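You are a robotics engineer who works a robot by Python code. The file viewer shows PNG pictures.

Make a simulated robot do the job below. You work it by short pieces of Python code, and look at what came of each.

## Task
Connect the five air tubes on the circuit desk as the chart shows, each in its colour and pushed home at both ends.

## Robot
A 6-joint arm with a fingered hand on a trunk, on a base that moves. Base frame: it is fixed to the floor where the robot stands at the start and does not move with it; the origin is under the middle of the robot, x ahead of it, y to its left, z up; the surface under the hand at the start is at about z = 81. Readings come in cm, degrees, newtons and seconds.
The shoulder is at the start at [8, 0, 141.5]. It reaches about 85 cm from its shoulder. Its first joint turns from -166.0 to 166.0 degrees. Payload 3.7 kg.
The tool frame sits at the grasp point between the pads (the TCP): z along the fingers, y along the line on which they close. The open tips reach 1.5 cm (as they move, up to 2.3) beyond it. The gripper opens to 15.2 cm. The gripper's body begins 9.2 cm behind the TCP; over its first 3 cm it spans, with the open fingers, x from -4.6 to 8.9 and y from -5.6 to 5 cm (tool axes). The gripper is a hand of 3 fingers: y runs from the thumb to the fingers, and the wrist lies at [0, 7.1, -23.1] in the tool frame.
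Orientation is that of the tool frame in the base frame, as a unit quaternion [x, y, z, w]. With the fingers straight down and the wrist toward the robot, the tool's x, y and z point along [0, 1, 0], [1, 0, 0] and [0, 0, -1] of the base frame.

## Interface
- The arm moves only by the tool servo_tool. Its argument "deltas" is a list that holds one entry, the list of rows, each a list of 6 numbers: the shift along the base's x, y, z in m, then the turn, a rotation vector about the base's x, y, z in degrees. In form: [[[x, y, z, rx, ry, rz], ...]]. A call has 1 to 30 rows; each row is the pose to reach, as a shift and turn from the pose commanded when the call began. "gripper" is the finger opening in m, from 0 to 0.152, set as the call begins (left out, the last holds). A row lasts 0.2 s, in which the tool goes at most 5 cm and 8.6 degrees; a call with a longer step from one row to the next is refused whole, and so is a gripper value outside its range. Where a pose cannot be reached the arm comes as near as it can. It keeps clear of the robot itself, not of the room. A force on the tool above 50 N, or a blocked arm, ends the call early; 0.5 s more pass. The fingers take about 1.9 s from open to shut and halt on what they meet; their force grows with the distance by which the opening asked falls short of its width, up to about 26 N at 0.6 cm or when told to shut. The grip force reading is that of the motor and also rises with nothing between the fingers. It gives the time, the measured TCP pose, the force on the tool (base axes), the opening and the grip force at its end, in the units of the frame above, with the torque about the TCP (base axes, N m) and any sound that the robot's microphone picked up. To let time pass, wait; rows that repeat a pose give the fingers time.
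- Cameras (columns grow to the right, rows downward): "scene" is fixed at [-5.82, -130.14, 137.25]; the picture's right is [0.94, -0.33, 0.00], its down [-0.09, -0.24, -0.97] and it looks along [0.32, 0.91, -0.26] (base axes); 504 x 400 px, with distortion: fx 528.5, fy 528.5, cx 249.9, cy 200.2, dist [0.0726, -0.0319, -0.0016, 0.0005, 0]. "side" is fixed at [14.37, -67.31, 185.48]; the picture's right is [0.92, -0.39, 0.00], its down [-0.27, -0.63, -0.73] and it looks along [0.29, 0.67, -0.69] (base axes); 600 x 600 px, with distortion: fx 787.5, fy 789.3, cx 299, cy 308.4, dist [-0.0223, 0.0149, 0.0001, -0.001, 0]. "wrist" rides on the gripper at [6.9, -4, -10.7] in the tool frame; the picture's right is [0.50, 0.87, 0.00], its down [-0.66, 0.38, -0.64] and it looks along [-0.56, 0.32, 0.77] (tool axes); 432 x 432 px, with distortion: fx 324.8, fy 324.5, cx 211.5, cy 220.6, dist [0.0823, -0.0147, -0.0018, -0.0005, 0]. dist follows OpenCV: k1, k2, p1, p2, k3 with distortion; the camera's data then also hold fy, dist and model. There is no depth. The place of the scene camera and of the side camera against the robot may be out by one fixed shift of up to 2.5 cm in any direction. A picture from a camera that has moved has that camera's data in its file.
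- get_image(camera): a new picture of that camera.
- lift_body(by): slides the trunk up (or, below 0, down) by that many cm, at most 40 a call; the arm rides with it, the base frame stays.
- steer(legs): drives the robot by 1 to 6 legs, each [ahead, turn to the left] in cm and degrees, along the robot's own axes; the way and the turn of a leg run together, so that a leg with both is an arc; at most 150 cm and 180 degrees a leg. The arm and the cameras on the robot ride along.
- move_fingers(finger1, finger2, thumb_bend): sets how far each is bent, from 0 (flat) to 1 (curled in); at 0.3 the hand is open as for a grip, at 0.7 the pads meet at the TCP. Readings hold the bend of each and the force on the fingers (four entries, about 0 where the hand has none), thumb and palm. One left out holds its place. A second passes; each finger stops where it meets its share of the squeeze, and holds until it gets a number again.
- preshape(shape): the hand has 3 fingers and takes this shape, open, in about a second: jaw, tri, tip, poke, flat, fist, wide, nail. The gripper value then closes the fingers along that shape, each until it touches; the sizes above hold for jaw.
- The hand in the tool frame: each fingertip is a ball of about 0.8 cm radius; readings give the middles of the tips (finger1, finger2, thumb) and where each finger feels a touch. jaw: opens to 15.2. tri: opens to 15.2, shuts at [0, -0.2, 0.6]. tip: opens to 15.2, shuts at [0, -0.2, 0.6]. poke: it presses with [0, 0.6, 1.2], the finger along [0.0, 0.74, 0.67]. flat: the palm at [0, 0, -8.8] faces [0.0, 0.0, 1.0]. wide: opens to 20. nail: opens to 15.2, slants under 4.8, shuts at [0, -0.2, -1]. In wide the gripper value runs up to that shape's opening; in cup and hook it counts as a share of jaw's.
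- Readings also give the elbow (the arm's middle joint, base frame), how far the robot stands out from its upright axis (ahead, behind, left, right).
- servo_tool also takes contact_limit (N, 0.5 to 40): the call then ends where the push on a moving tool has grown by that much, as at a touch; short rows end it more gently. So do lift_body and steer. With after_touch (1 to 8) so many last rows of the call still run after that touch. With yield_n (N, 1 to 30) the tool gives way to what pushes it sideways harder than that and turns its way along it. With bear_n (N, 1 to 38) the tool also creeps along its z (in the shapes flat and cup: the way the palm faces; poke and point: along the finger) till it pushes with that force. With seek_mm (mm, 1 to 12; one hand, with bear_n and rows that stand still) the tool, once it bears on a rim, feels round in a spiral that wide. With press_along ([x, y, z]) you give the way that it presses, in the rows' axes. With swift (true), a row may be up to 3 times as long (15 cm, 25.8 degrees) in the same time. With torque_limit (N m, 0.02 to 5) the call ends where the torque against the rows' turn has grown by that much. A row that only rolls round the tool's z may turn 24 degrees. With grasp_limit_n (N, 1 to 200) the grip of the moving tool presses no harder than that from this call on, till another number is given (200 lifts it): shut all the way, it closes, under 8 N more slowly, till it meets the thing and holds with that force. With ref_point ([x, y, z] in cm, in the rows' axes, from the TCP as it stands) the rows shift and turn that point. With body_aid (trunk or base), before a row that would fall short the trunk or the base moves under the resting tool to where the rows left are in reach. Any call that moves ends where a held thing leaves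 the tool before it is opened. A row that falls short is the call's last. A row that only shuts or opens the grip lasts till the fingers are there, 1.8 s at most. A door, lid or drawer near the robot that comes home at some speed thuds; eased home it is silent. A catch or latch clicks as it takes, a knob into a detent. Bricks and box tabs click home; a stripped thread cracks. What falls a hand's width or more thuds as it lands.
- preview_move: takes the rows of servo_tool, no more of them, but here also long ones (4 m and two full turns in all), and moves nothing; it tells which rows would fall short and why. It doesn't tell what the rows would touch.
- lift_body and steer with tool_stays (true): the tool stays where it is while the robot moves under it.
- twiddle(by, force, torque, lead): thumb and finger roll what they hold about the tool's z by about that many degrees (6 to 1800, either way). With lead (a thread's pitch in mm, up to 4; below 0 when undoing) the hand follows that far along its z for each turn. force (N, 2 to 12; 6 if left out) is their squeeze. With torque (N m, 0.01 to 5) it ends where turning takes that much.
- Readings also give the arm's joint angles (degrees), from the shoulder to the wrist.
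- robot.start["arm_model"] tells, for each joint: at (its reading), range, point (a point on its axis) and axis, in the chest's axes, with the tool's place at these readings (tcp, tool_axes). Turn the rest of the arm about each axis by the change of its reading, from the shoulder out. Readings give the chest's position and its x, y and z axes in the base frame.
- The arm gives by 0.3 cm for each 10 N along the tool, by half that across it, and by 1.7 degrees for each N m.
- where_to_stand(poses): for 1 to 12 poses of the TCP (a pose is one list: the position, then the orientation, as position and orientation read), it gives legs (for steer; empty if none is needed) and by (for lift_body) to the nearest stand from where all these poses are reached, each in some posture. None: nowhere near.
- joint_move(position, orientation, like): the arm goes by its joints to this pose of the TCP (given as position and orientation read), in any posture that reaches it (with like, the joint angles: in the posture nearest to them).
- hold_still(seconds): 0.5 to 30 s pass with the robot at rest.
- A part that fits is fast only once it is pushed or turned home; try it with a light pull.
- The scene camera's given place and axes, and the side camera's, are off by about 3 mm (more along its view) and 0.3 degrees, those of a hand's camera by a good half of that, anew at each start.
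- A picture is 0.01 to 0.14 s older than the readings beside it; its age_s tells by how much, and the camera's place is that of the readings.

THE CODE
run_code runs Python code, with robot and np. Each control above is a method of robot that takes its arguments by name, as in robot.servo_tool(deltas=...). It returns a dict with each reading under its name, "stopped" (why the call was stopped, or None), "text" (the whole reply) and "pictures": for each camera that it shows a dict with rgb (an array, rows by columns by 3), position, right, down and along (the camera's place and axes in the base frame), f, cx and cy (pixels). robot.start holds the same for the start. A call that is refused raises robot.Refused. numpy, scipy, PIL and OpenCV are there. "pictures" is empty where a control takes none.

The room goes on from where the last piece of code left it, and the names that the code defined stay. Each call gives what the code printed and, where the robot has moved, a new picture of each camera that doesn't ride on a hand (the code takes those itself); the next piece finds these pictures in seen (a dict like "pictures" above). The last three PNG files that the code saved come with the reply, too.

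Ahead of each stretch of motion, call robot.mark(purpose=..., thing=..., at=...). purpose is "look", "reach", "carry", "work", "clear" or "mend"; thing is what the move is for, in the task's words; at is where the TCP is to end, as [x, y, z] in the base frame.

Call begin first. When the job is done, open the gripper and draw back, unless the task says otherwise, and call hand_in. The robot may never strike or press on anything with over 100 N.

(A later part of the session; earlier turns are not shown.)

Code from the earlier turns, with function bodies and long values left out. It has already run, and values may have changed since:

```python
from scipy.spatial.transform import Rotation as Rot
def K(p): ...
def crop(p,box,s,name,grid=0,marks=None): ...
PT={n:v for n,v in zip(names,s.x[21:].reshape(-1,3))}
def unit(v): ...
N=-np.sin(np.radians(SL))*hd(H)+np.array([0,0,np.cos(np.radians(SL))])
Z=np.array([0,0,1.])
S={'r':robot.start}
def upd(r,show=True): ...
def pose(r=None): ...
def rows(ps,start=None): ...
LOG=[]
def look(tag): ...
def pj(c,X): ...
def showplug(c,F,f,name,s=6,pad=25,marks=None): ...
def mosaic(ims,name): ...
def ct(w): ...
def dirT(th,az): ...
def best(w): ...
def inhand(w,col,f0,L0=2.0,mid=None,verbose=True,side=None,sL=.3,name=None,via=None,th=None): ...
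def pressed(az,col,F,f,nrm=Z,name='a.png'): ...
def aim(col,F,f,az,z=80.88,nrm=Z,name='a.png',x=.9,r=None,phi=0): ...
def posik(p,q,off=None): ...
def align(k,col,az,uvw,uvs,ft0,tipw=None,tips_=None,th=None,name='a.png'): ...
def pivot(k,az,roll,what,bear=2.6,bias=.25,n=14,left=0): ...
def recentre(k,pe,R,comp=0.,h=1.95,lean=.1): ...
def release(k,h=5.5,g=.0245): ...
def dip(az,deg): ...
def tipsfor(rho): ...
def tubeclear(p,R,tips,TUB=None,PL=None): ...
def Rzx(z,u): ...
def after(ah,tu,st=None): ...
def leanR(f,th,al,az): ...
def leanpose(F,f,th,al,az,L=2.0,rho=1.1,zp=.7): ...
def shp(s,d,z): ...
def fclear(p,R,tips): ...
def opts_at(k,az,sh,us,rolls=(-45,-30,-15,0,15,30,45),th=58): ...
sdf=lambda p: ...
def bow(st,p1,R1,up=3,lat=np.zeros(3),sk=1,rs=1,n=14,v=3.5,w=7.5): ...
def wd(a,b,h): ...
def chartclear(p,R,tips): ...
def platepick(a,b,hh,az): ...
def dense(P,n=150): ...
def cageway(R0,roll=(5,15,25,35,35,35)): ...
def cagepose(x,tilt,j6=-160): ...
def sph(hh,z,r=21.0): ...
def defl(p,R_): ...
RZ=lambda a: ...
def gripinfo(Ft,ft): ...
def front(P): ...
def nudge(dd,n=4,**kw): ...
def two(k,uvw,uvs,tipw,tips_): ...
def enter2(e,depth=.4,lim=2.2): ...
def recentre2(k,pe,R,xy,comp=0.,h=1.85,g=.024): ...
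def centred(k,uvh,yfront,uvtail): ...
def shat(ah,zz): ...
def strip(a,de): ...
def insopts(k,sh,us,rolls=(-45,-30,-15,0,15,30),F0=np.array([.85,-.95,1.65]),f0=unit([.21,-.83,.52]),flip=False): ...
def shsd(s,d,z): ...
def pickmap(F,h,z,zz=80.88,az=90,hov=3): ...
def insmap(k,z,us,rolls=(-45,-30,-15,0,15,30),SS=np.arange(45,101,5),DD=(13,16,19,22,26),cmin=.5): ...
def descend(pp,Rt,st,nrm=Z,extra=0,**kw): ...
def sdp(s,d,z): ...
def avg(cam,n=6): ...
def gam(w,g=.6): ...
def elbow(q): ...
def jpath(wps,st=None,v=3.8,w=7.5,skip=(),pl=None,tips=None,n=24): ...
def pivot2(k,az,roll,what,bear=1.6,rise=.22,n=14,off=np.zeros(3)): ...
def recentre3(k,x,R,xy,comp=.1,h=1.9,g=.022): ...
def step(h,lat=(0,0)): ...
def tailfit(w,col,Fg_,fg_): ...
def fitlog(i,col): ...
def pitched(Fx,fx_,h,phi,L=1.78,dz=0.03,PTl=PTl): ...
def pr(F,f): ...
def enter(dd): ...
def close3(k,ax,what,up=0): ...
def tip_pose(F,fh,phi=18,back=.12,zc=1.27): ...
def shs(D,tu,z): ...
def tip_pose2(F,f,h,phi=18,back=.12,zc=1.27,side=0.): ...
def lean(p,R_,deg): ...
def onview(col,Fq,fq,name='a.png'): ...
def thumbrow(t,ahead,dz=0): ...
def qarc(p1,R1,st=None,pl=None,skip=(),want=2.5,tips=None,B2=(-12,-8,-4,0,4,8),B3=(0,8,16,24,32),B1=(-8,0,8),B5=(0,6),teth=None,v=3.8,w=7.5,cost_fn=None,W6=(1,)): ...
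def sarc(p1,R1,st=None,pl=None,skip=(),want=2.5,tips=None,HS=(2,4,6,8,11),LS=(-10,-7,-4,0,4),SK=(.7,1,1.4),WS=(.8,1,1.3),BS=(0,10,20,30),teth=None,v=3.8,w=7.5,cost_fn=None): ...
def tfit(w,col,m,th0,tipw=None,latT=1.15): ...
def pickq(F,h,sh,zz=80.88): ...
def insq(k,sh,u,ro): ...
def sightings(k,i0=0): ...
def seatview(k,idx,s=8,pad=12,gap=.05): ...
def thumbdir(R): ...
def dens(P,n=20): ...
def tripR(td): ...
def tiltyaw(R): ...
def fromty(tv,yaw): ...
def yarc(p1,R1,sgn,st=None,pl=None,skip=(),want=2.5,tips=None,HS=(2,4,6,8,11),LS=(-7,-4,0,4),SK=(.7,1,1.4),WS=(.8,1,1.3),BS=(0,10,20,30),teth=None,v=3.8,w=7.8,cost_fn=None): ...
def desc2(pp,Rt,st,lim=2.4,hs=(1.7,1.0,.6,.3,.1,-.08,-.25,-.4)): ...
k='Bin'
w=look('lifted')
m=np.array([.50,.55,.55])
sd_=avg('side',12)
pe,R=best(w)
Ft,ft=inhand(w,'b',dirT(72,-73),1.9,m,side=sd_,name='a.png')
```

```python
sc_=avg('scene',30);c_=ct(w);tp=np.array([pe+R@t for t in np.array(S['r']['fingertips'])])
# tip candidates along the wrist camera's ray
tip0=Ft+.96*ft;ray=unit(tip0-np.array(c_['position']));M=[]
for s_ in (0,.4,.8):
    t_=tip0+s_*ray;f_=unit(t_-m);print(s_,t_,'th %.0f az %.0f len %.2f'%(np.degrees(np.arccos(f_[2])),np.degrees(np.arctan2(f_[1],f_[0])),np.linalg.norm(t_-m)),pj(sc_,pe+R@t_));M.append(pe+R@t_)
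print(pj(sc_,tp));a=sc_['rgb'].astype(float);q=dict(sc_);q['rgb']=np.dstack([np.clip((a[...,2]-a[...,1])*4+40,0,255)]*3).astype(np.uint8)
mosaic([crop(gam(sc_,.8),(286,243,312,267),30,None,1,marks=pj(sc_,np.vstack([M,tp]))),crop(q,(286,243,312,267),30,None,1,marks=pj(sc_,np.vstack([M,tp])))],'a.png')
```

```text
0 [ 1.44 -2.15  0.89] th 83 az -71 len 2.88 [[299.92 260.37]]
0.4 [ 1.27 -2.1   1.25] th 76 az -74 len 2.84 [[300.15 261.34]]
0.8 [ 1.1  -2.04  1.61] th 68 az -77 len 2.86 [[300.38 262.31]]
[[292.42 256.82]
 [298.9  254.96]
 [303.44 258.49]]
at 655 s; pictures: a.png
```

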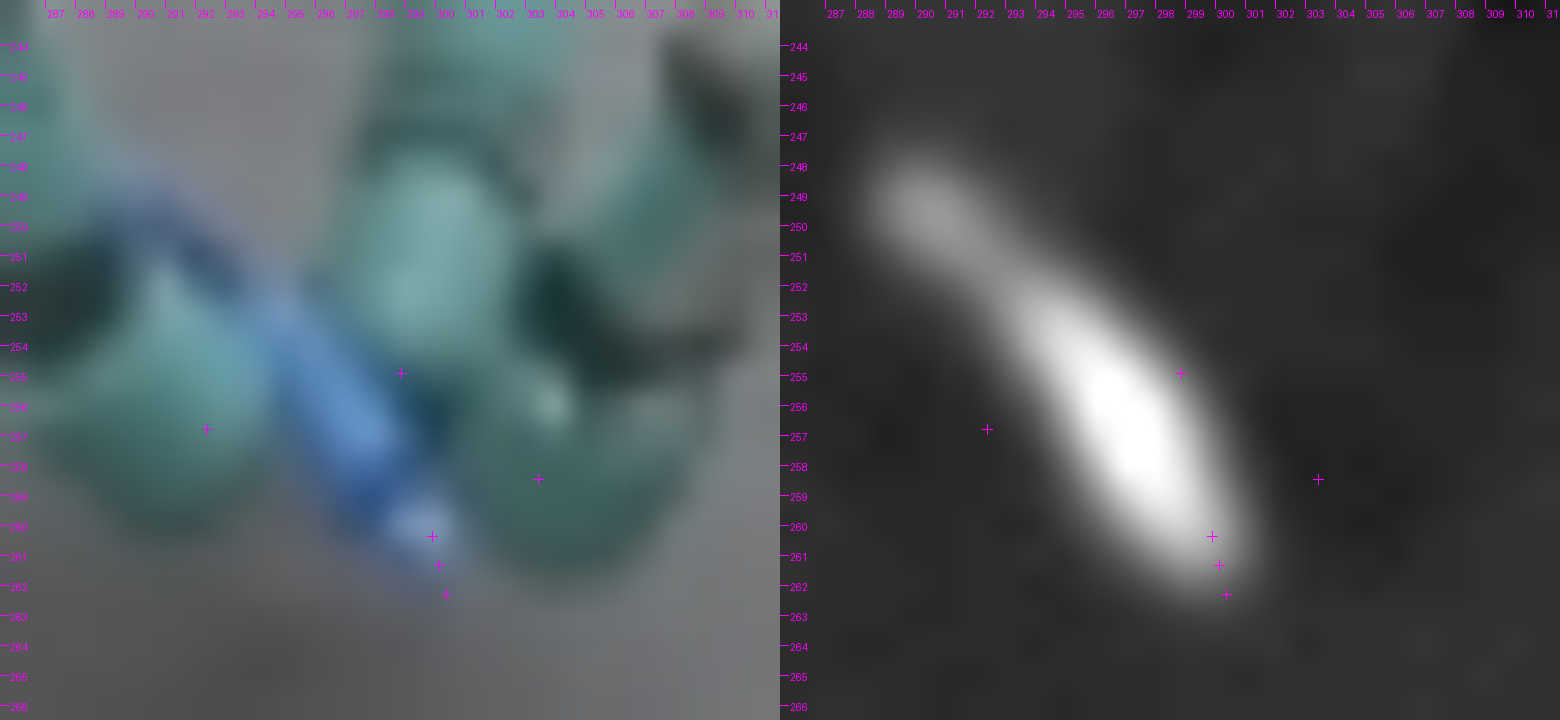

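```python
p0,R0=pose()
robot.mark(purpose='mend',thing='last blue tube, first plug: lay it down and grip anew',at=(p0-1.5*Z).tolist())
r=upd(robot.servo_tool(deltas=[[[0,0,-h*1.5/100,0,0,0] for h in(.3,.7,.95,1)]]))
r=upd(robot.servo_tool(deltas=[[[0,0,h/100,0,0,0] for h in(0,0,.2,.7,1.2,1.5)]],gripper=.0245,grasp_limit_n=22))
F,f,pp,Rt,st=aim('b',p0+R0@np.array([.9,-1.2,0])-(p0[2]-80.88)*Z,unit(R0@np.array([.2,-.97,0])),90,z=80.88,phi=-1,x=.9,r=2.07)
```

```text
{'stopped': None, 'time': 656.2, 'position': [55.38, -0.4, 82.17], 'wrist_force': [-0.1, 0.2, 1.3], 'moment': [-0.02, 0.0, 0.01], 'finger_gap': 1.88, 'grasp_force': 8.8, 'bend': [0.64, 0.72, 0.64], 'finger forces': [8.8, 8.8, 0.1, 0.1, 0.1, 0.0], 'fingertips': [[1.48, 0.86, 0.76], [-0.43, 0.33, 0.35], [-0.05, -2.07, 0.71]], 'joint angles': [103.9, 36.1, 0.0, 46.9, -37.0, -66.1, -109.8]}
  > touch: [[0.96, 0.71, 0.6], [0.15, 0.38, 0.4], -]
  > joints allow a turn about the tool's z of: [20.0, -40.0]
{'stopped': None, 'time': 657.8, 'position': [55.39, -0.22, 83.67], 'wrist_force': [-0.4, 0.2, 0.0], 'moment': [0.0, -0.01, 0.03], 'finger_gap': 2.52, 'grasp_force': 0.1, 'bend': [0.63, 0.64, 0.63], 'finger forces': [0.1, 0.1, 0.1, 0.1, 0.0, 0.0], 'fingertips': [[1.83, 1.14, 0.6], [-1.75, 0.99, 0.69], [-0.02, -2.08, 0.63]], 'joint angles': [103.7, 35.4, 0.0, 51.6, -36.1, -69.3, -112.2]}
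  > joints allow a turn about the tool's z of: [30.0, -40.0]
F [55.13 -1.91 80.88] f [ 20.38 -97.9   -0.12] head -78.2 rms 0.54 {}
shift [-0.51 -0.62 -1.42] turn [ 0.28 -0.15 -8.72]
at 658 s; pictures: scene, side, a.png
```

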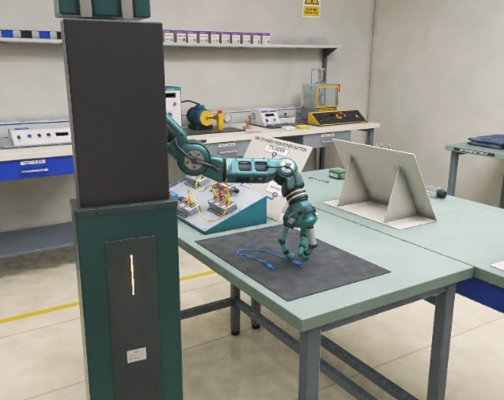

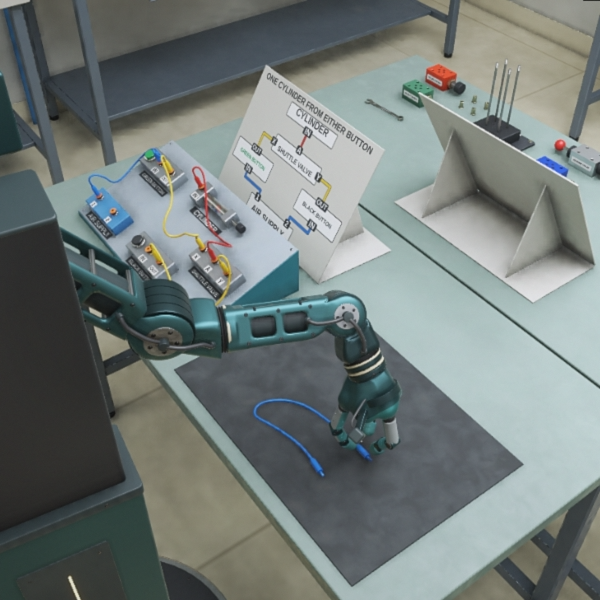

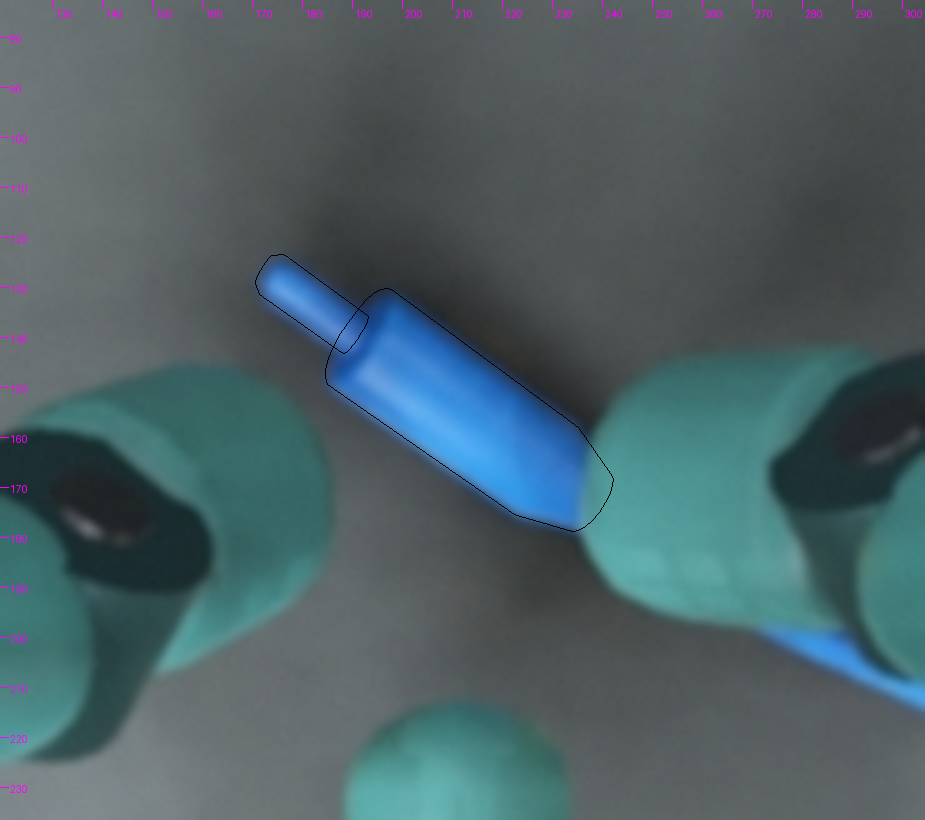

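```python
robot.mark(purpose='reach',thing='last blue tube, first plug',at=pp.tolist())
def desc3(pp,Rt,st,lim=2.4,hs=(1.0,.6,.3,.1,-.08,-.25,-.4)):
    h0=st[0][2]-pp[2];rv=Rot.from_matrix(Rt@st[1].T).as_rotvec();n=max(2,int(np.ceil(np.degrees(np.linalg.norm(rv))/6)));ps=[]
    for i in range(1,n+1):
        t=i/n;p=st[0]+(pp-st[0])*t;p[2]=pp[2]+h0+(min(h0,1.3)-h0)*t*t;ps.append((p,Rot.from_rotvec(rv*t).as_matrix()@st[1]))
    ps+=[(pp+h*Z,Rt) for h in hs];return upd(robot.servo_tool(deltas=[rows(ps,st)],contact_limit=lim))
print(pp);r=desc3(pp,Rt,st)
pressed(90,'b',F,f)
```

```text
[54.89 -0.78 82.17]
{'stopped': "stopped in row 9: the force on the tool changed by as much as was asked; the commanded pose now lies on the row's line, as far along as the tool got", 'time': 660.5, 'position': [54.91, -0.98, 82.07], 'wrist_force': [0.3, -1.0, 1.5], 'moment': [-0.01, -0.01, 0.02], 'finger_gap': 2.4, 'grasp_force': 0.0, 'bend': [0.64, 0.64, 0.64], 'finger forces': [0.0, 0.0, 0.1, 0.0, 1.0, 0.0], 'fingertips': [[1.79, 1.05, 0.6], [-1.84, 1.01, 0.64], [0.02, -2.05, 0.58]], 'joint angles': [104.4, 38.1, 0.0, 43.0, -38.7, -69.5, -101.2]}
  > touch: [-, -, [-0.1, -1.8, 1.22]]
  > joints allow a turn about the tool's z of: [20.0, -50.0]
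  > stopped in row 9: the force on the tool changed by as much as was asked; the commanded pose now lies on the row's line, as far along as the tool got
moved 0.14 -0.04 yaw -1.5
  ahead -2.19 left -1.77 h 1.01
  ahead -2.13 left 1.86 h 0.98
  ahead 0.92 left -0.02 h 0.98
at 661 s; pictures: scene, side, a.png
```

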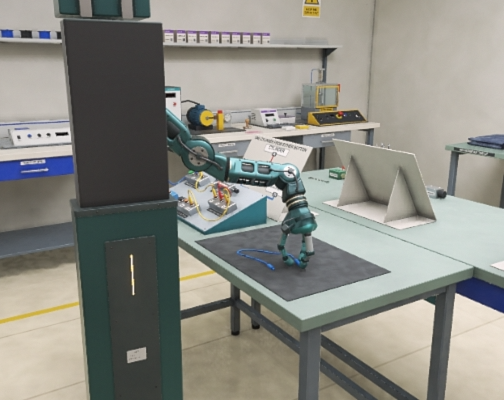

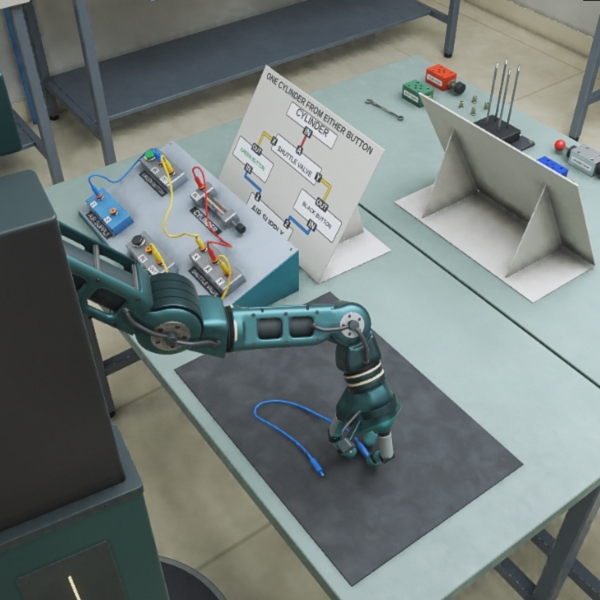

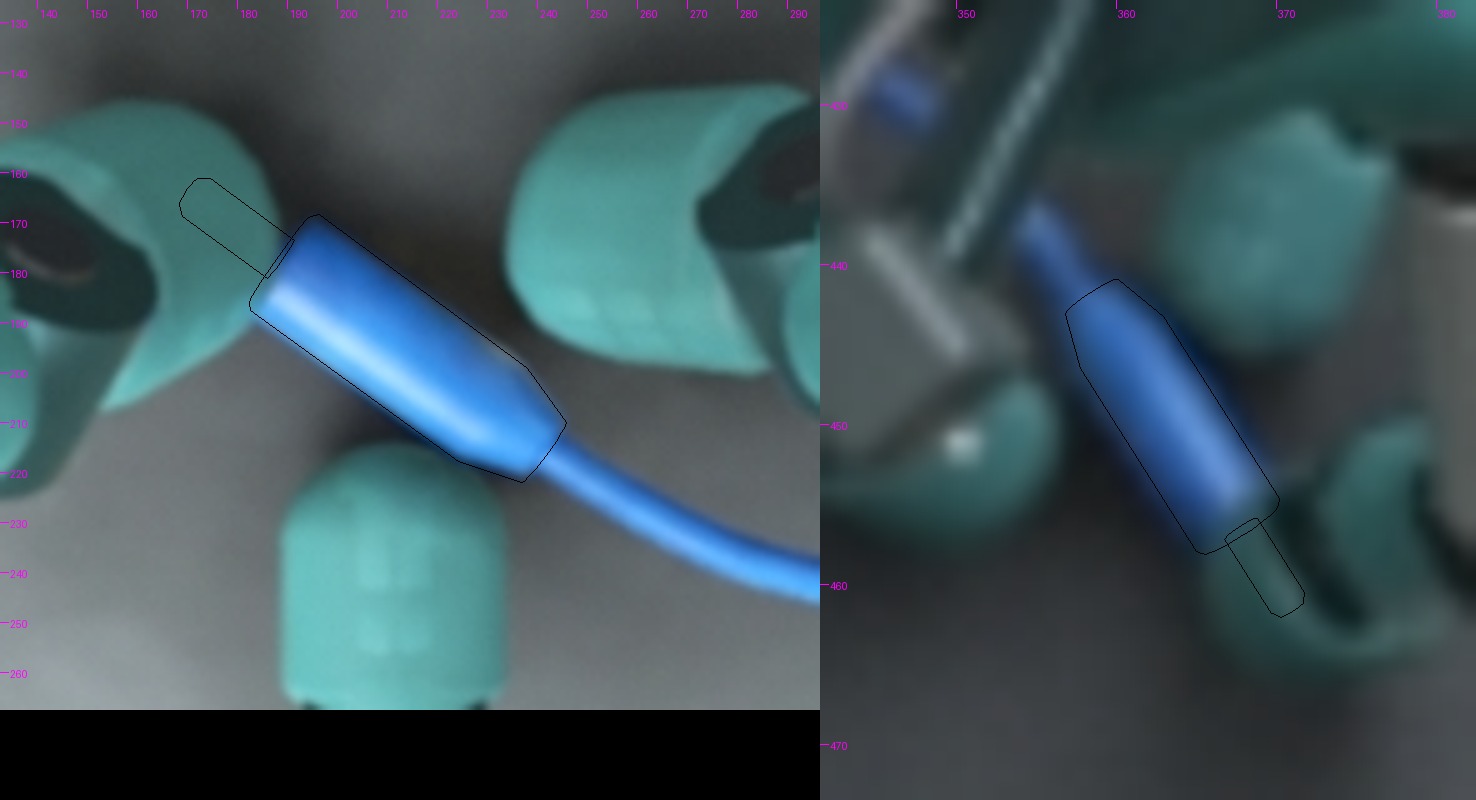

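```python
r=upd(robot.move_fingers(finger1=.687,finger2=.706))
w=look('pinched');fitlog(len(LOG)-1,'b');crop(gam(w,.7),(140,120,300,260),5,'a.png',10)
```

```text
{'stopped': None, 'time': 661.9, 'position': [54.92, -0.87, 81.99], 'wrist_force': [1.3, 1.4, 3.3], 'moment': [-0.02, 0.02, 0.01], 'finger_gap': 1.49, 'grasp_force': 8.8, 'bend': [0.67, 0.68, 0.63], 'finger forces': [7.3, 9.0, 0.0, 0.0, 1.7, 0.1], 'fingertips': [[1.23, 0.73, 0.64], [-1.01, 0.63, 0.79], [0.02, -2.19, 0.6]], 'joint angles': [104.3, 38.0, 0.0, 43.2, -38.6, -69.6, -101.2]}
  > mean force: [0.64, 0.0, 1.6]
  > touch: [[0.54, 0.69, 0.71], [-0.44, 0.52, 0.74], [-0.02, -1.83, 1.19]]
317 pinched xmid 0.08 F [ 0.12 -1.28  0.94] th 82 az -87 L 1.97 thumb [ 0.02 -2.19  0.6 ] ahead 0.85 lat 0.48 side -0.26
317 pinched xmid 0.08 F [ 0.12 -1.28  0.94] th 82 az -87 L 1.97 thumb [ 0.02 -2.19  0.6 ] ahead 0.85 lat 0.48 side -0.26
at 662 s; pictures: scene, side, a.png
```

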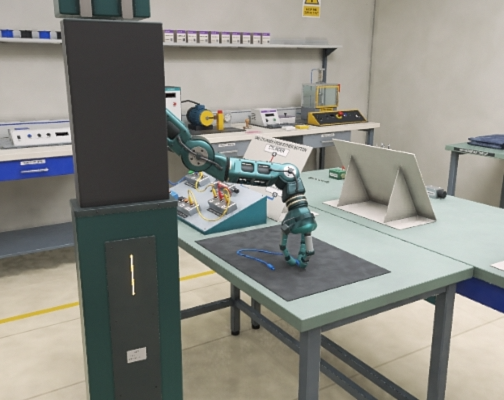

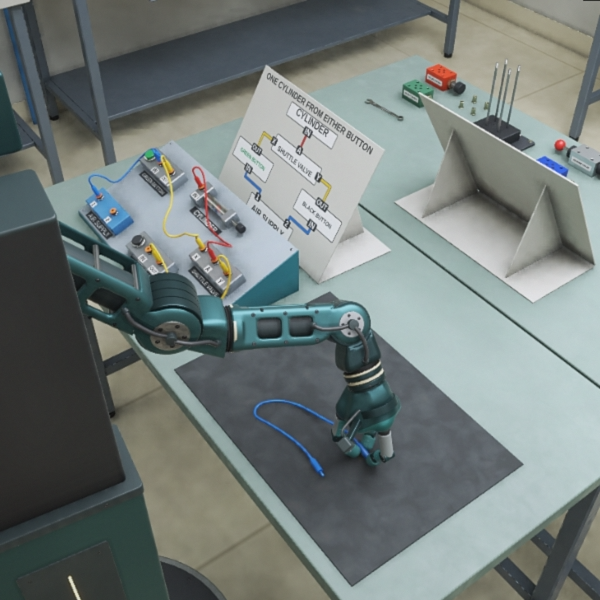

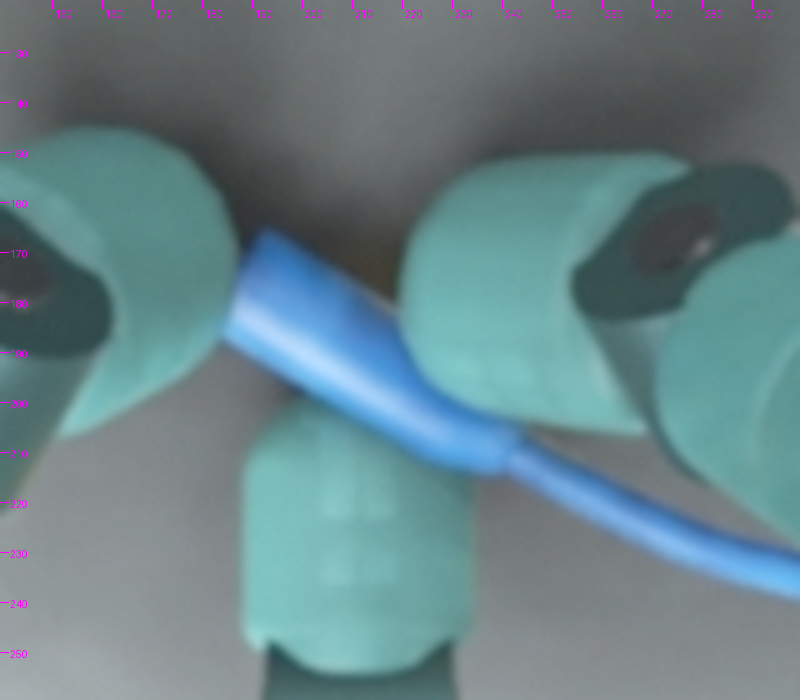

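```python
r=upd(robot.move_fingers(finger1=.690,finger2=.704))
w=look('pinched');fitlog(len(LOG)-1,'b');crop(gam(w,.7),(140,120,300,260),5,'a.png',10)
```

```text
{'stopped': None, 'time': 662.7, 'position': [54.86, -1.04, 82.18], 'wrist_force': [-0.3, 1.3, 3.0], 'moment': [0.01, 0.0, -0.02], 'finger_gap': 1.42, 'grasp_force': 10.0, 'bend': [0.67, 0.68, 0.63], 'finger forces': [9.3, 9.4, 0.1, 0.0, 1.8, 0.0], 'fingertips': [[1.03, 0.58, 0.78], [-0.99, 0.65, 0.72], [0.02, -2.19, 0.6]], 'joint angles': [104.3, 38.0, 0.0, 43.2, -38.6, -69.7, -101.3]}
  > mean force: [-0.58, 1.37, 2.79]
  > touch: [[0.51, 0.62, 0.75], [-0.59, 0.6, 0.83], [-0.08, -1.86, 1.26]]
318 pinched xmid -0.01 F [-0.01 -1.26  1.15] th 77 az -90 L 1.91 thumb [ 0.02 -2.19  0.6 ] ahead 0.78 lat 0.75 side 0.03
318 pinched xmid -0.01 F [-0.01 -1.26  1.14] th 77 az -90 L 1.91 thumb [ 0.02 -2.19  0.6 ] ahead 0.78 lat 0.74 side 0.02
at 663 s; pictures: scene, side, a.png
```

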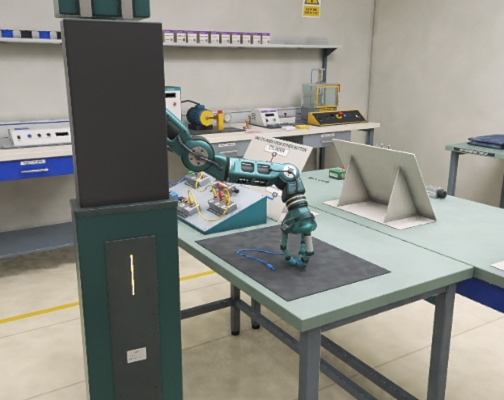

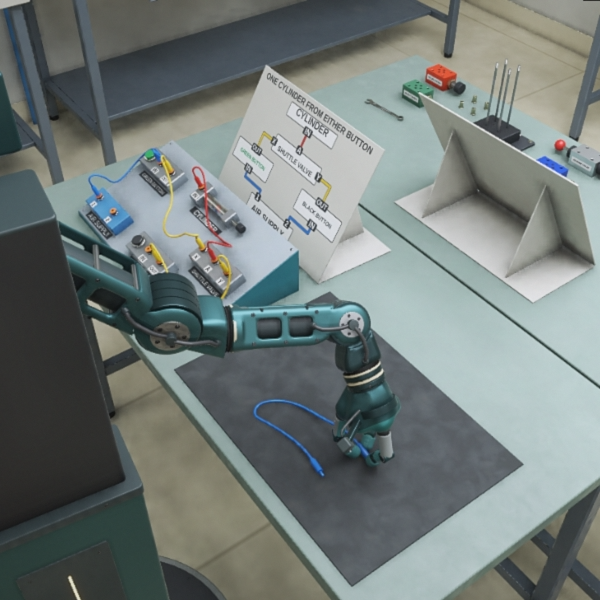

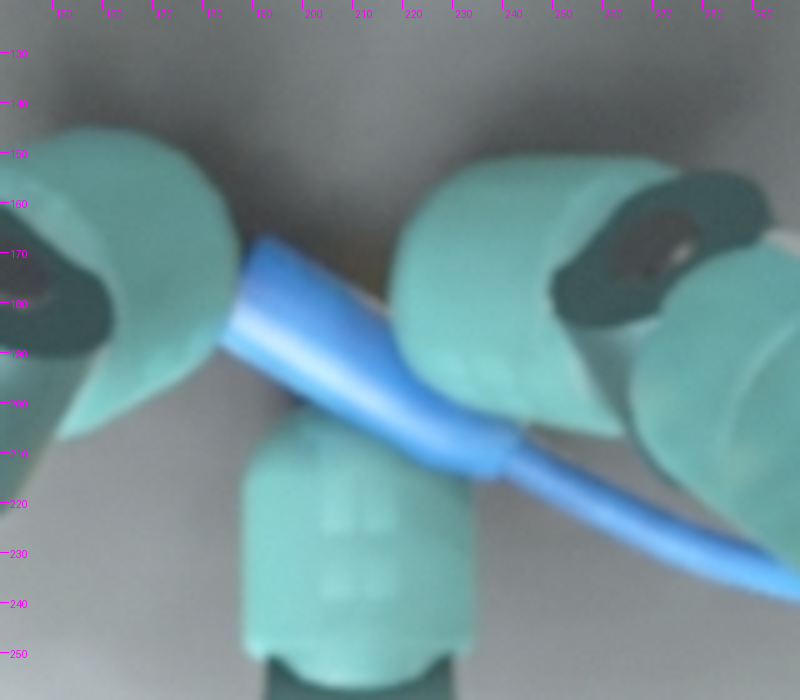

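```python
robot.mark(purpose='carry',thing='last blue tube, first plug, to BLACK BUTTON IN',at=(PT[k]+2.5*N).tolist())
r=upd(robot.servo_tool(deltas=[[[0,0,h*1.75/100,0,0,0] for h in(.16,.48,.8,1)]]))
w=look('lifted');fitlog(len(LOG)-1,'b');mosaic([crop(gam(l,.7),(150,130,270,240),5,None,10) for l in (w,LOG[286],LOG[287])],'a.png')
```

```text
{'stopped': None, 'time': 663.8, 'position': [54.88, -1.0, 83.63], 'wrist_force': [0.2, 0.3, -0.2], 'moment': [0.02, 0.0, -0.03], 'finger_gap': 1.48, 'grasp_force': 9.1, 'bend': [0.67, 0.68, 0.63], 'finger forces': [9.0, 9.1, 0.0, 0.0, 0.5, 0.0], 'fingertips': [[1.16, 0.71, 0.73], [-0.86, 0.43, 0.66], [-0.03, -2.02, 0.6]], 'joint angles': [104.4, 36.6, 0.0, 49.5, -37.6, -73.5, -104.4]}
  > touch: [[0.75, 0.71, 0.67], [-0.26, 0.56, 0.67], [0.21, -1.6, 1.05]]
  > joints allow a turn about the tool's z of: [20.0, -50.0]
319 lifted xmid 0.12 F [ 0.25 -1.19  1.35] th 69 az -87 L 1.89 thumb [-0.03 -2.02  0.6 ] ahead 0.49 lat 1.04 side -0.33
319 lifted xmid 0.12 F [ 0.25 -1.19  1.35] th 69 az -87 L 1.89 thumb [-0.03 -2.02  0.6 ] ahead 0.49 lat 1.04 side -0.33
at 664 s; pictures: scene, side, a.png
```

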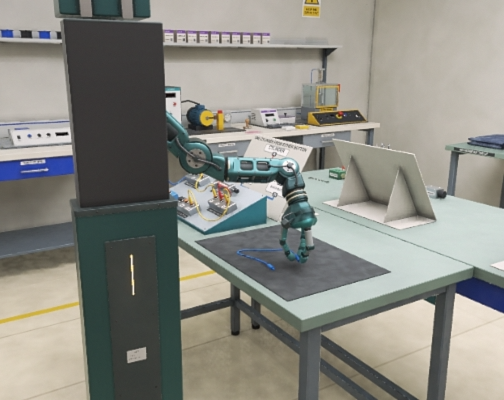

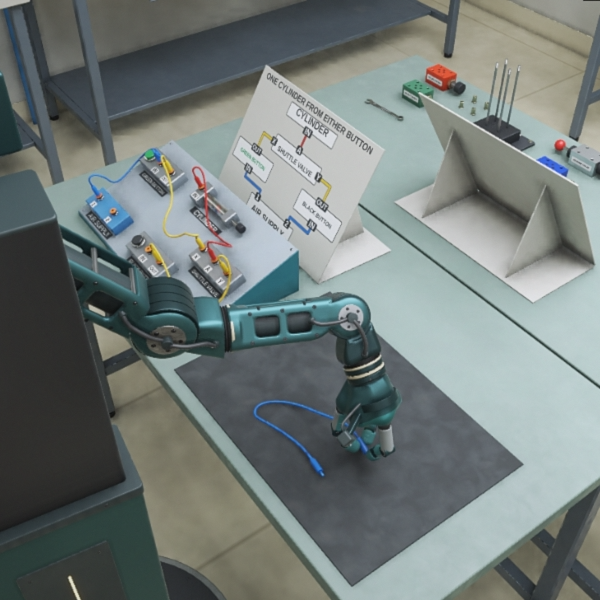

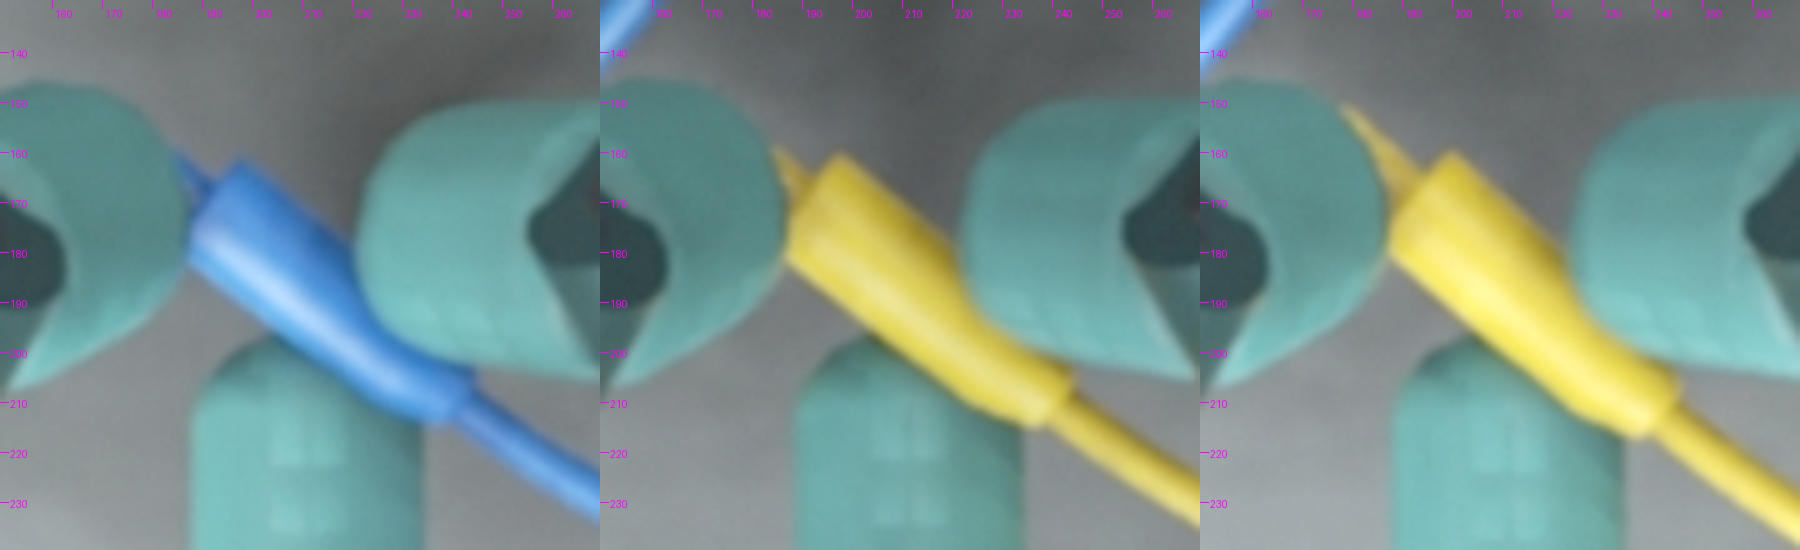

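```python
r=upd(robot.move_fingers(finger2=.709))
w=look('lifted');fitlog(len(LOG)-1,'b');mosaic([crop(gam(l,.7),(150,130,270,240),5,None,10) for l in (w,LOG[287],LOG[154])],'a.png')
```

```text
{'stopped': None, 'time': 664.7, 'position': [54.76, -0.98, 83.7], 'wrist_force': [-0.5, -0.4, 0.2], 'moment': [0.0, 0.0, 0.02], 'finger_gap': 1.44, 'grasp_force': 9.3, 'bend': [0.66, 0.68, 0.63], 'finger forces': [9.0, 8.8, 0.0, 0.0, 0.3, 0.0], 'fingertips': [[1.04, 0.7, 0.74], [-1.1, 0.54, 0.65], [-0.03, -2.02, 0.6]], 'joint angles': [104.4, 36.6, 0.0, 49.7, -37.6, -73.6, -104.5]}
  > mean force: [-0.35, 0.18, 0.01]
  > touch: [[0.68, 0.72, 0.9], [-0.3, 0.69, 0.84], [0.12, -1.41, 1.02]]
320 lifted xmid -0.06 F [-0.01 -1.21  1.36] th 71 az -92 L 1.95 thumb [-0.03 -2.02  0.6 ] ahead 0.52 lat 0.99 side -0.01
320 lifted xmid -0.06 F [-0.01 -1.21  1.36] th 71 az -92 L 1.95 thumb [-0.03 -2.02  0.6 ] ahead 0.52 lat 0.99 side -0.01
at 665 s; pictures: scene, side, a.png
```

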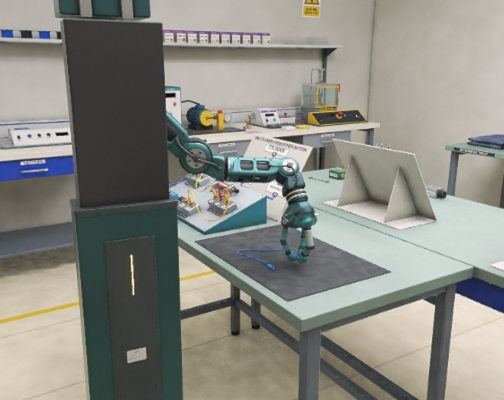

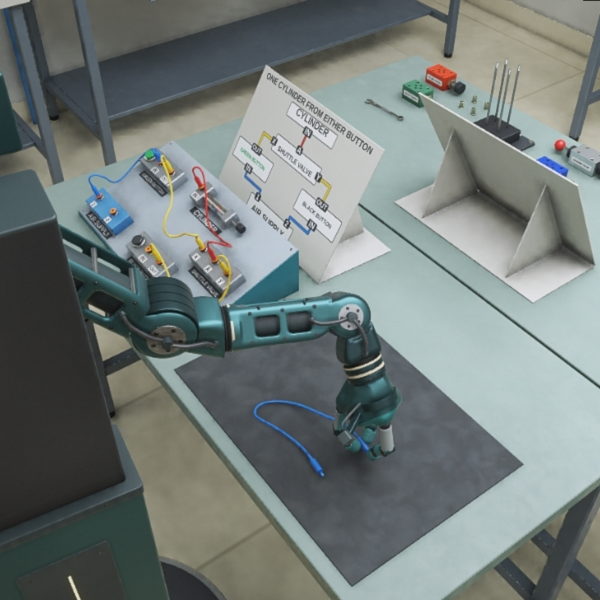

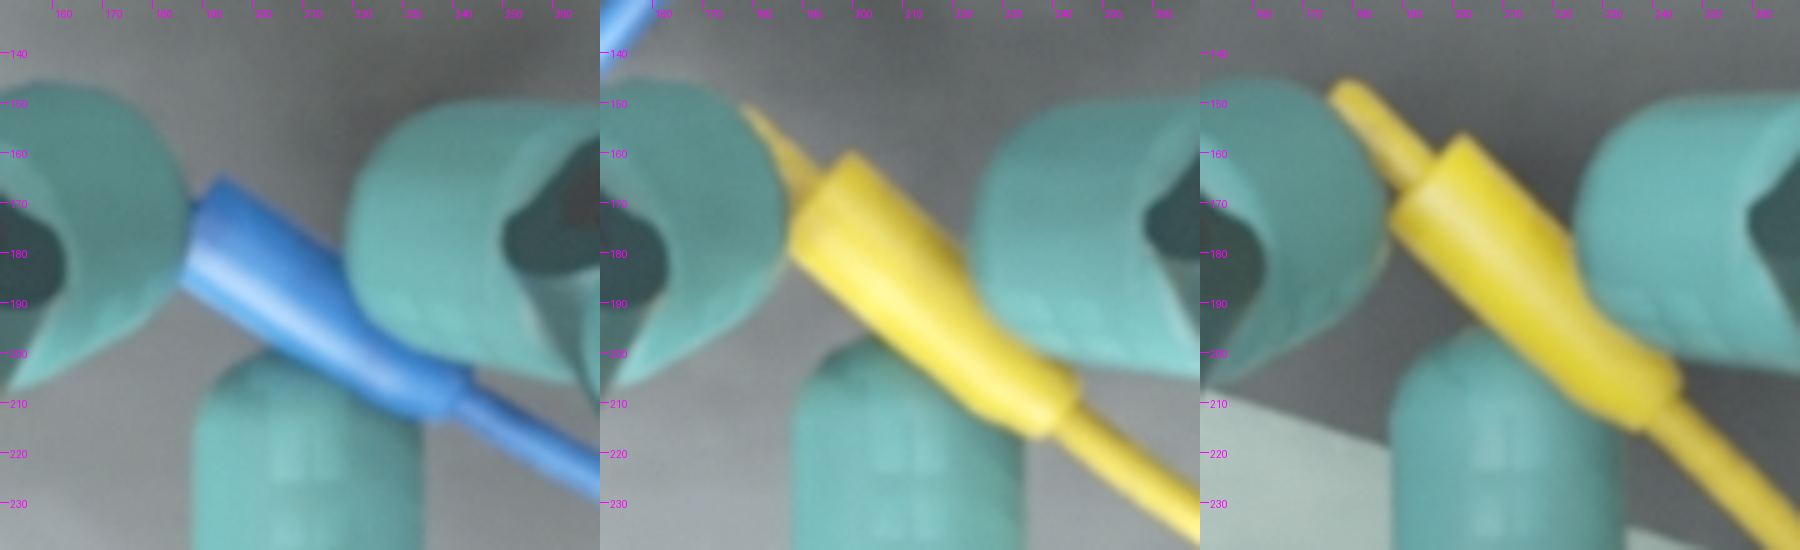

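```python
r=upd(robot.move_fingers(finger1=.686))
w=look('lifted');fitlog(len(LOG)-1,'b');mosaic([crop(gam(l,.7),(150,130,270,240),5,None,10) for l in (w,LOG[287],LOG[154])],'a.png')
```

```text
{'stopped': None, 'time': 665.6, 'position': [54.75, -0.99, 83.69], 'wrist_force': [-0.2, -0.8, -0.3], 'moment': [0.0, 0.01, 0.0], 'finger_gap': 2.03, 'grasp_force': 3.0, 'bend': [0.63, 0.72, 0.63], 'finger forces': [3.1, 3.0, 0.1, 0.0, 0.1, 0.1], 'fingertips': [[1.77, 1.03, 0.82], [-0.45, 0.17, 0.5], [-0.03, -2.02, 0.6]], 'joint angles': [104.4, 36.6, 0.0, 49.6, -37.6, -73.6, -104.5]}
  > mean force: [0.1, -0.05, 0.21]
  > touch: [[1.27, 0.69, 0.74], [0.23, 0.51, 0.58], -]
321 lifted xmid 0.63 F [ 1.38 -1.05  1.37] th 66 az -66 L 1.94 thumb [-0.03 -2.02  0.6 ] ahead -0.02 lat 1.87 side -0.90
321 lifted xmid 0.63 F [ 1.38 -1.05  1.37] th 66 az -66 L 1.94 thumb [-0.03 -2.02  0.6 ] ahead -0.02 lat 1.88 side -0.90
at 666 s; pictures: scene, side, a.png
```

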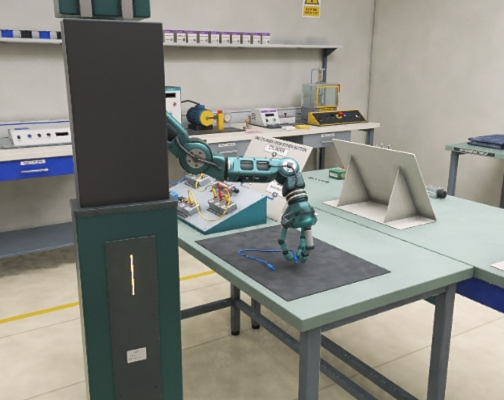

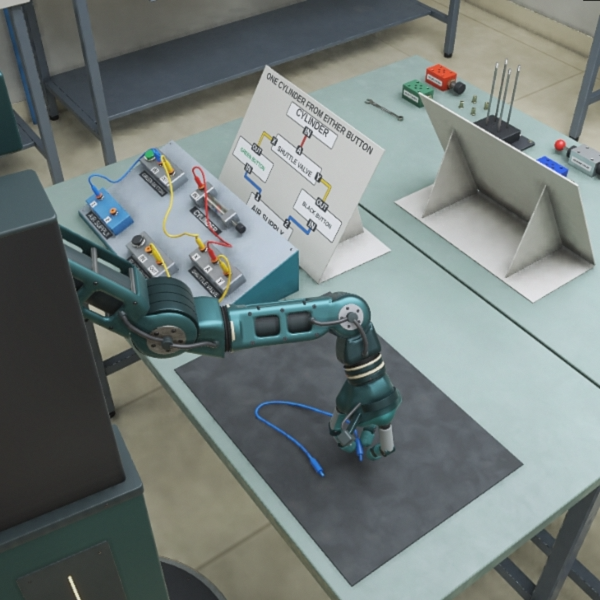

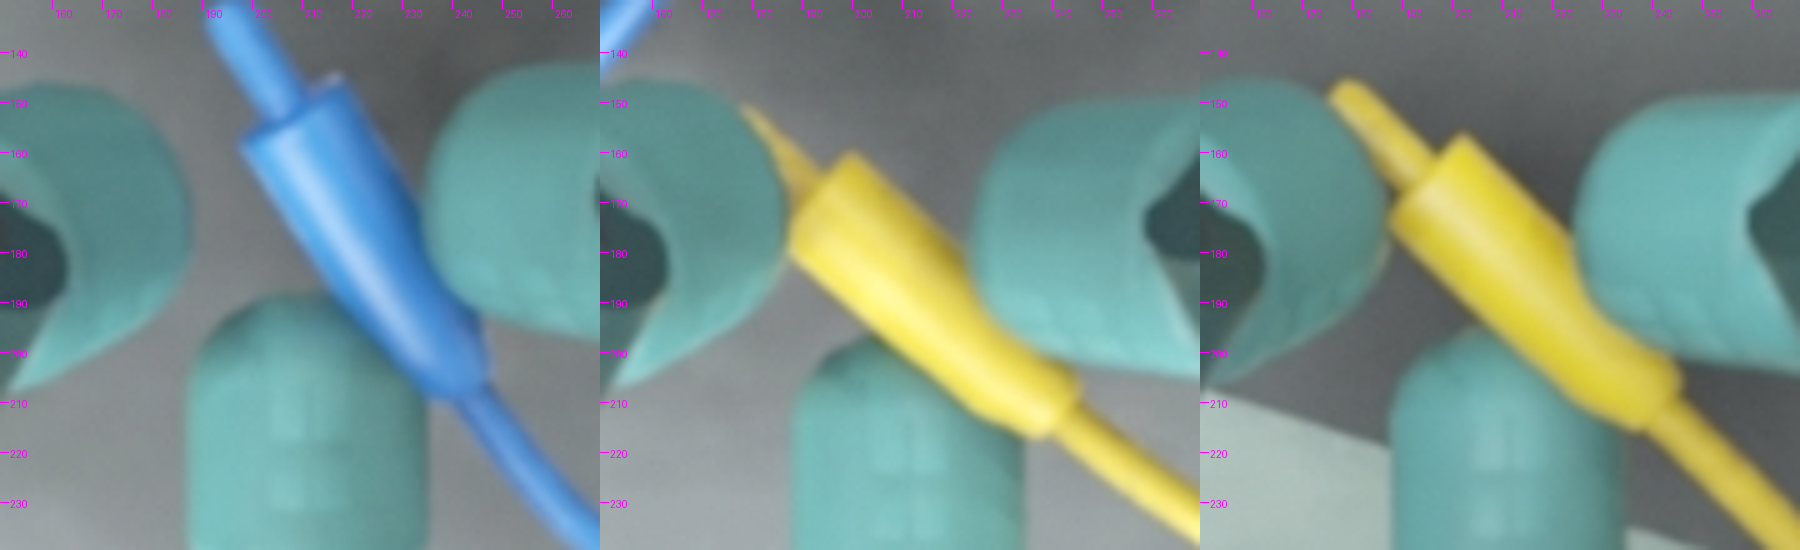

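```python
r=robot.get_image(camera='wrist');w=look('lifted');pe,R=best(w);m=np.array([.66,.60,.66])
Ft,ft=inhand(w,'b',dirT(68,-66),1.9,m)
sc_=avg('scene',30);sd_=avg('side',12);c_=ct(w);tp=np.array([pe+R@t for t in np.array(S['r']['fingertips'])])
tip0=Ft+.96*ft;ray=unit(tip0-np.array(c_['position']));M=[]
for s_ in (-.8,-.4,0,.4,.8):
    t_=tip0+s_*ray;f_=unit(t_-m);print(s_,t_,'th %.0f az %.0f len %.2f'%(np.degrees(np.arccos(f_[2])),np.degrees(np.arctan2(f_[1],f_[0])),np.linalg.norm(t_-m)),pj(sc_,pe+R@t_),pj(sd_,pe+R@t_));M.append(pe+R@t_)
a=sc_['rgb'].astype(float);q=dict(sc_);q['rgb']=np.dstack([np.clip((a[...,2]-a[...,1])*4+40,0,255)]*3).astype(np.uint8)
mosaic([crop(q,(286,245,308,269),26,None,1,marks=pj(sc_,np.vstack([M,tp]))),crop(sd_,(348,438,376,468),20,None,5,marks=pj(sd_,np.vstack([M,tp]))),showplug(c_,Ft,ft,None,5,20)],'a.png')
```

```text
F [ 1.64 -1.15  0.74] tip [ 2.05 -1.89  0.82] theta 84.2 az -61.1 L 2.01 off [-0.02  0.01  0.13]
-0.8 [ 2.41 -2.12  0.11] th 100 az -57 len 3.28 [[294.7  258.79]] [[359.78 457.9 ]]
-0.4 [ 2.26 -2.05  0.47] th 94 az -59 len 3.10 [[294.96 259.82]] [[360.15 458.5 ]]
0 [ 2.1  -1.99  0.83] th 87 az -61 len 2.97 [[295.23 260.84]] [[360.52 459.1 ]]
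0.4 [ 1.95 -1.92  1.2 ] th 79 az -63 len 2.88 [[295.49 261.85]] [[360.89 459.69]]
0.8 [ 1.8  -1.86  1.56] th 72 az -65 len 2.86 [[295.76 262.87]] [[361.25 460.28]]
at 666 s; pictures: a.png
```

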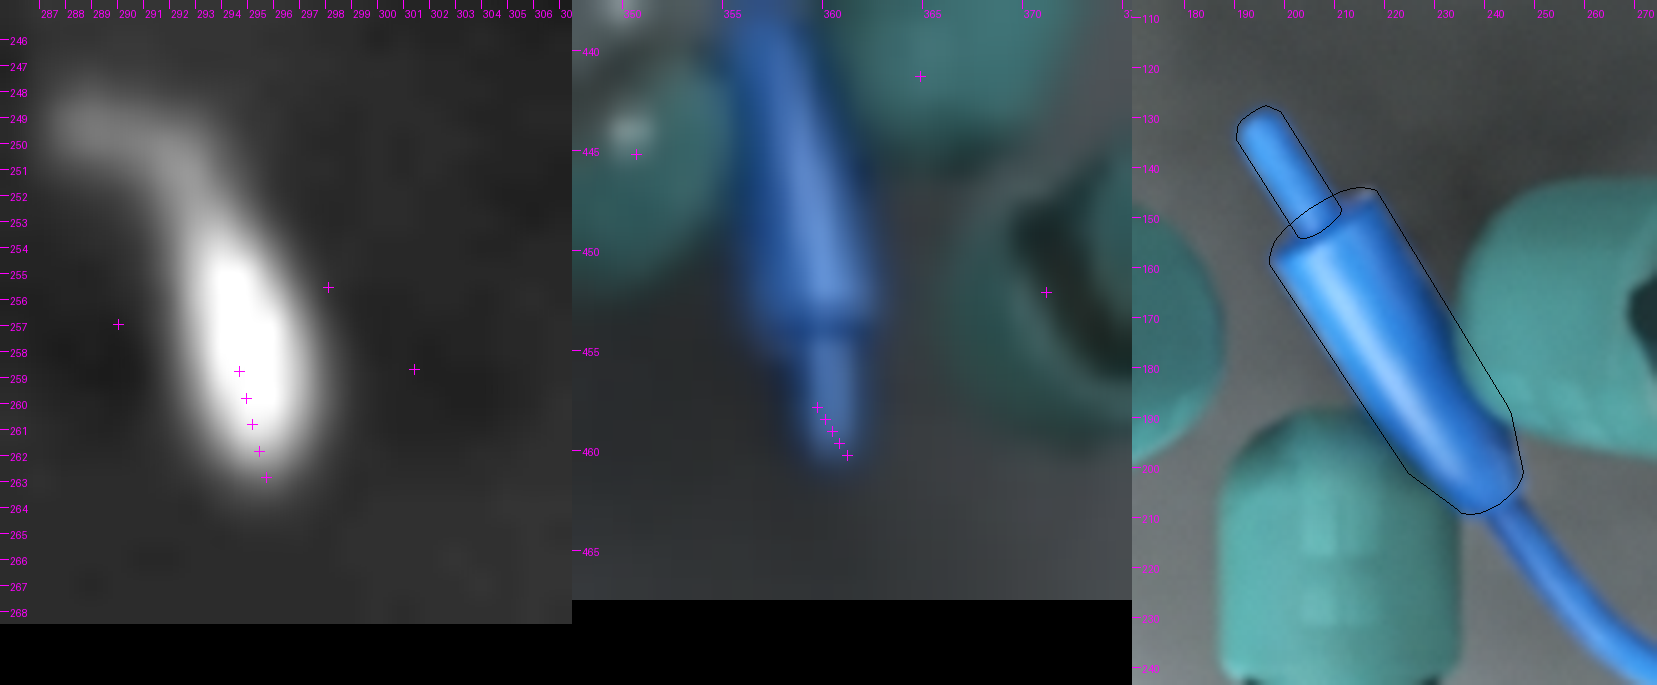

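```python
r=upd(robot.move_fingers(finger1=.687))
w=look('lifted');fitlog(len(LOG)-1,'b');mosaic([crop(gam(l,.7),(150,130,270,240),5,None,10) for l in (w,LOG[287],LOG[154])],'a.png')
```

```text
{'stopped': None, 'time': 666.7, 'position': [54.76, -0.99, 83.7], 'wrist_force': [-0.6, -0.3, -0.7], 'moment': [0.03, 0.0, 0.03], 'finger_gap': 1.22, 'grasp_force': 2.1, 'bend': [0.69, 0.65, 0.63], 'finger forces': [2.8, 2.9, 0.0, 0.0, 0.1, 0.0], 'fingertips': [[0.9, 0.45, 0.68], [-1.36, 0.84, 0.83], [-0.03, -2.02, 0.6]], 'joint angles': [104.4, 36.6, 0.0, 49.6, -37.6, -73.6, -104.5]}
  > mean force: [-0.3, 0.08, 0.0]
  > touch: [[0.35, 0.73, 0.68], [-0.75, 0.68, 0.79], -]
323 lifted xmid -0.26 F [-0.48 -1.14  1.04] th 82 az -98 L 1.82 thumb [-0.03 -2.02  0.6 ] ahead 0.74 lat 0.79 side 0.74
323 lifted xmid -0.26 F [-0.48 -1.14  1.04] th 82 az -98 L 1.82 thumb [-0.03 -2.02  0.6 ] ahead 0.74 lat 0.79 side 0.74
at 667 s; pictures: scene, side, a.png
```

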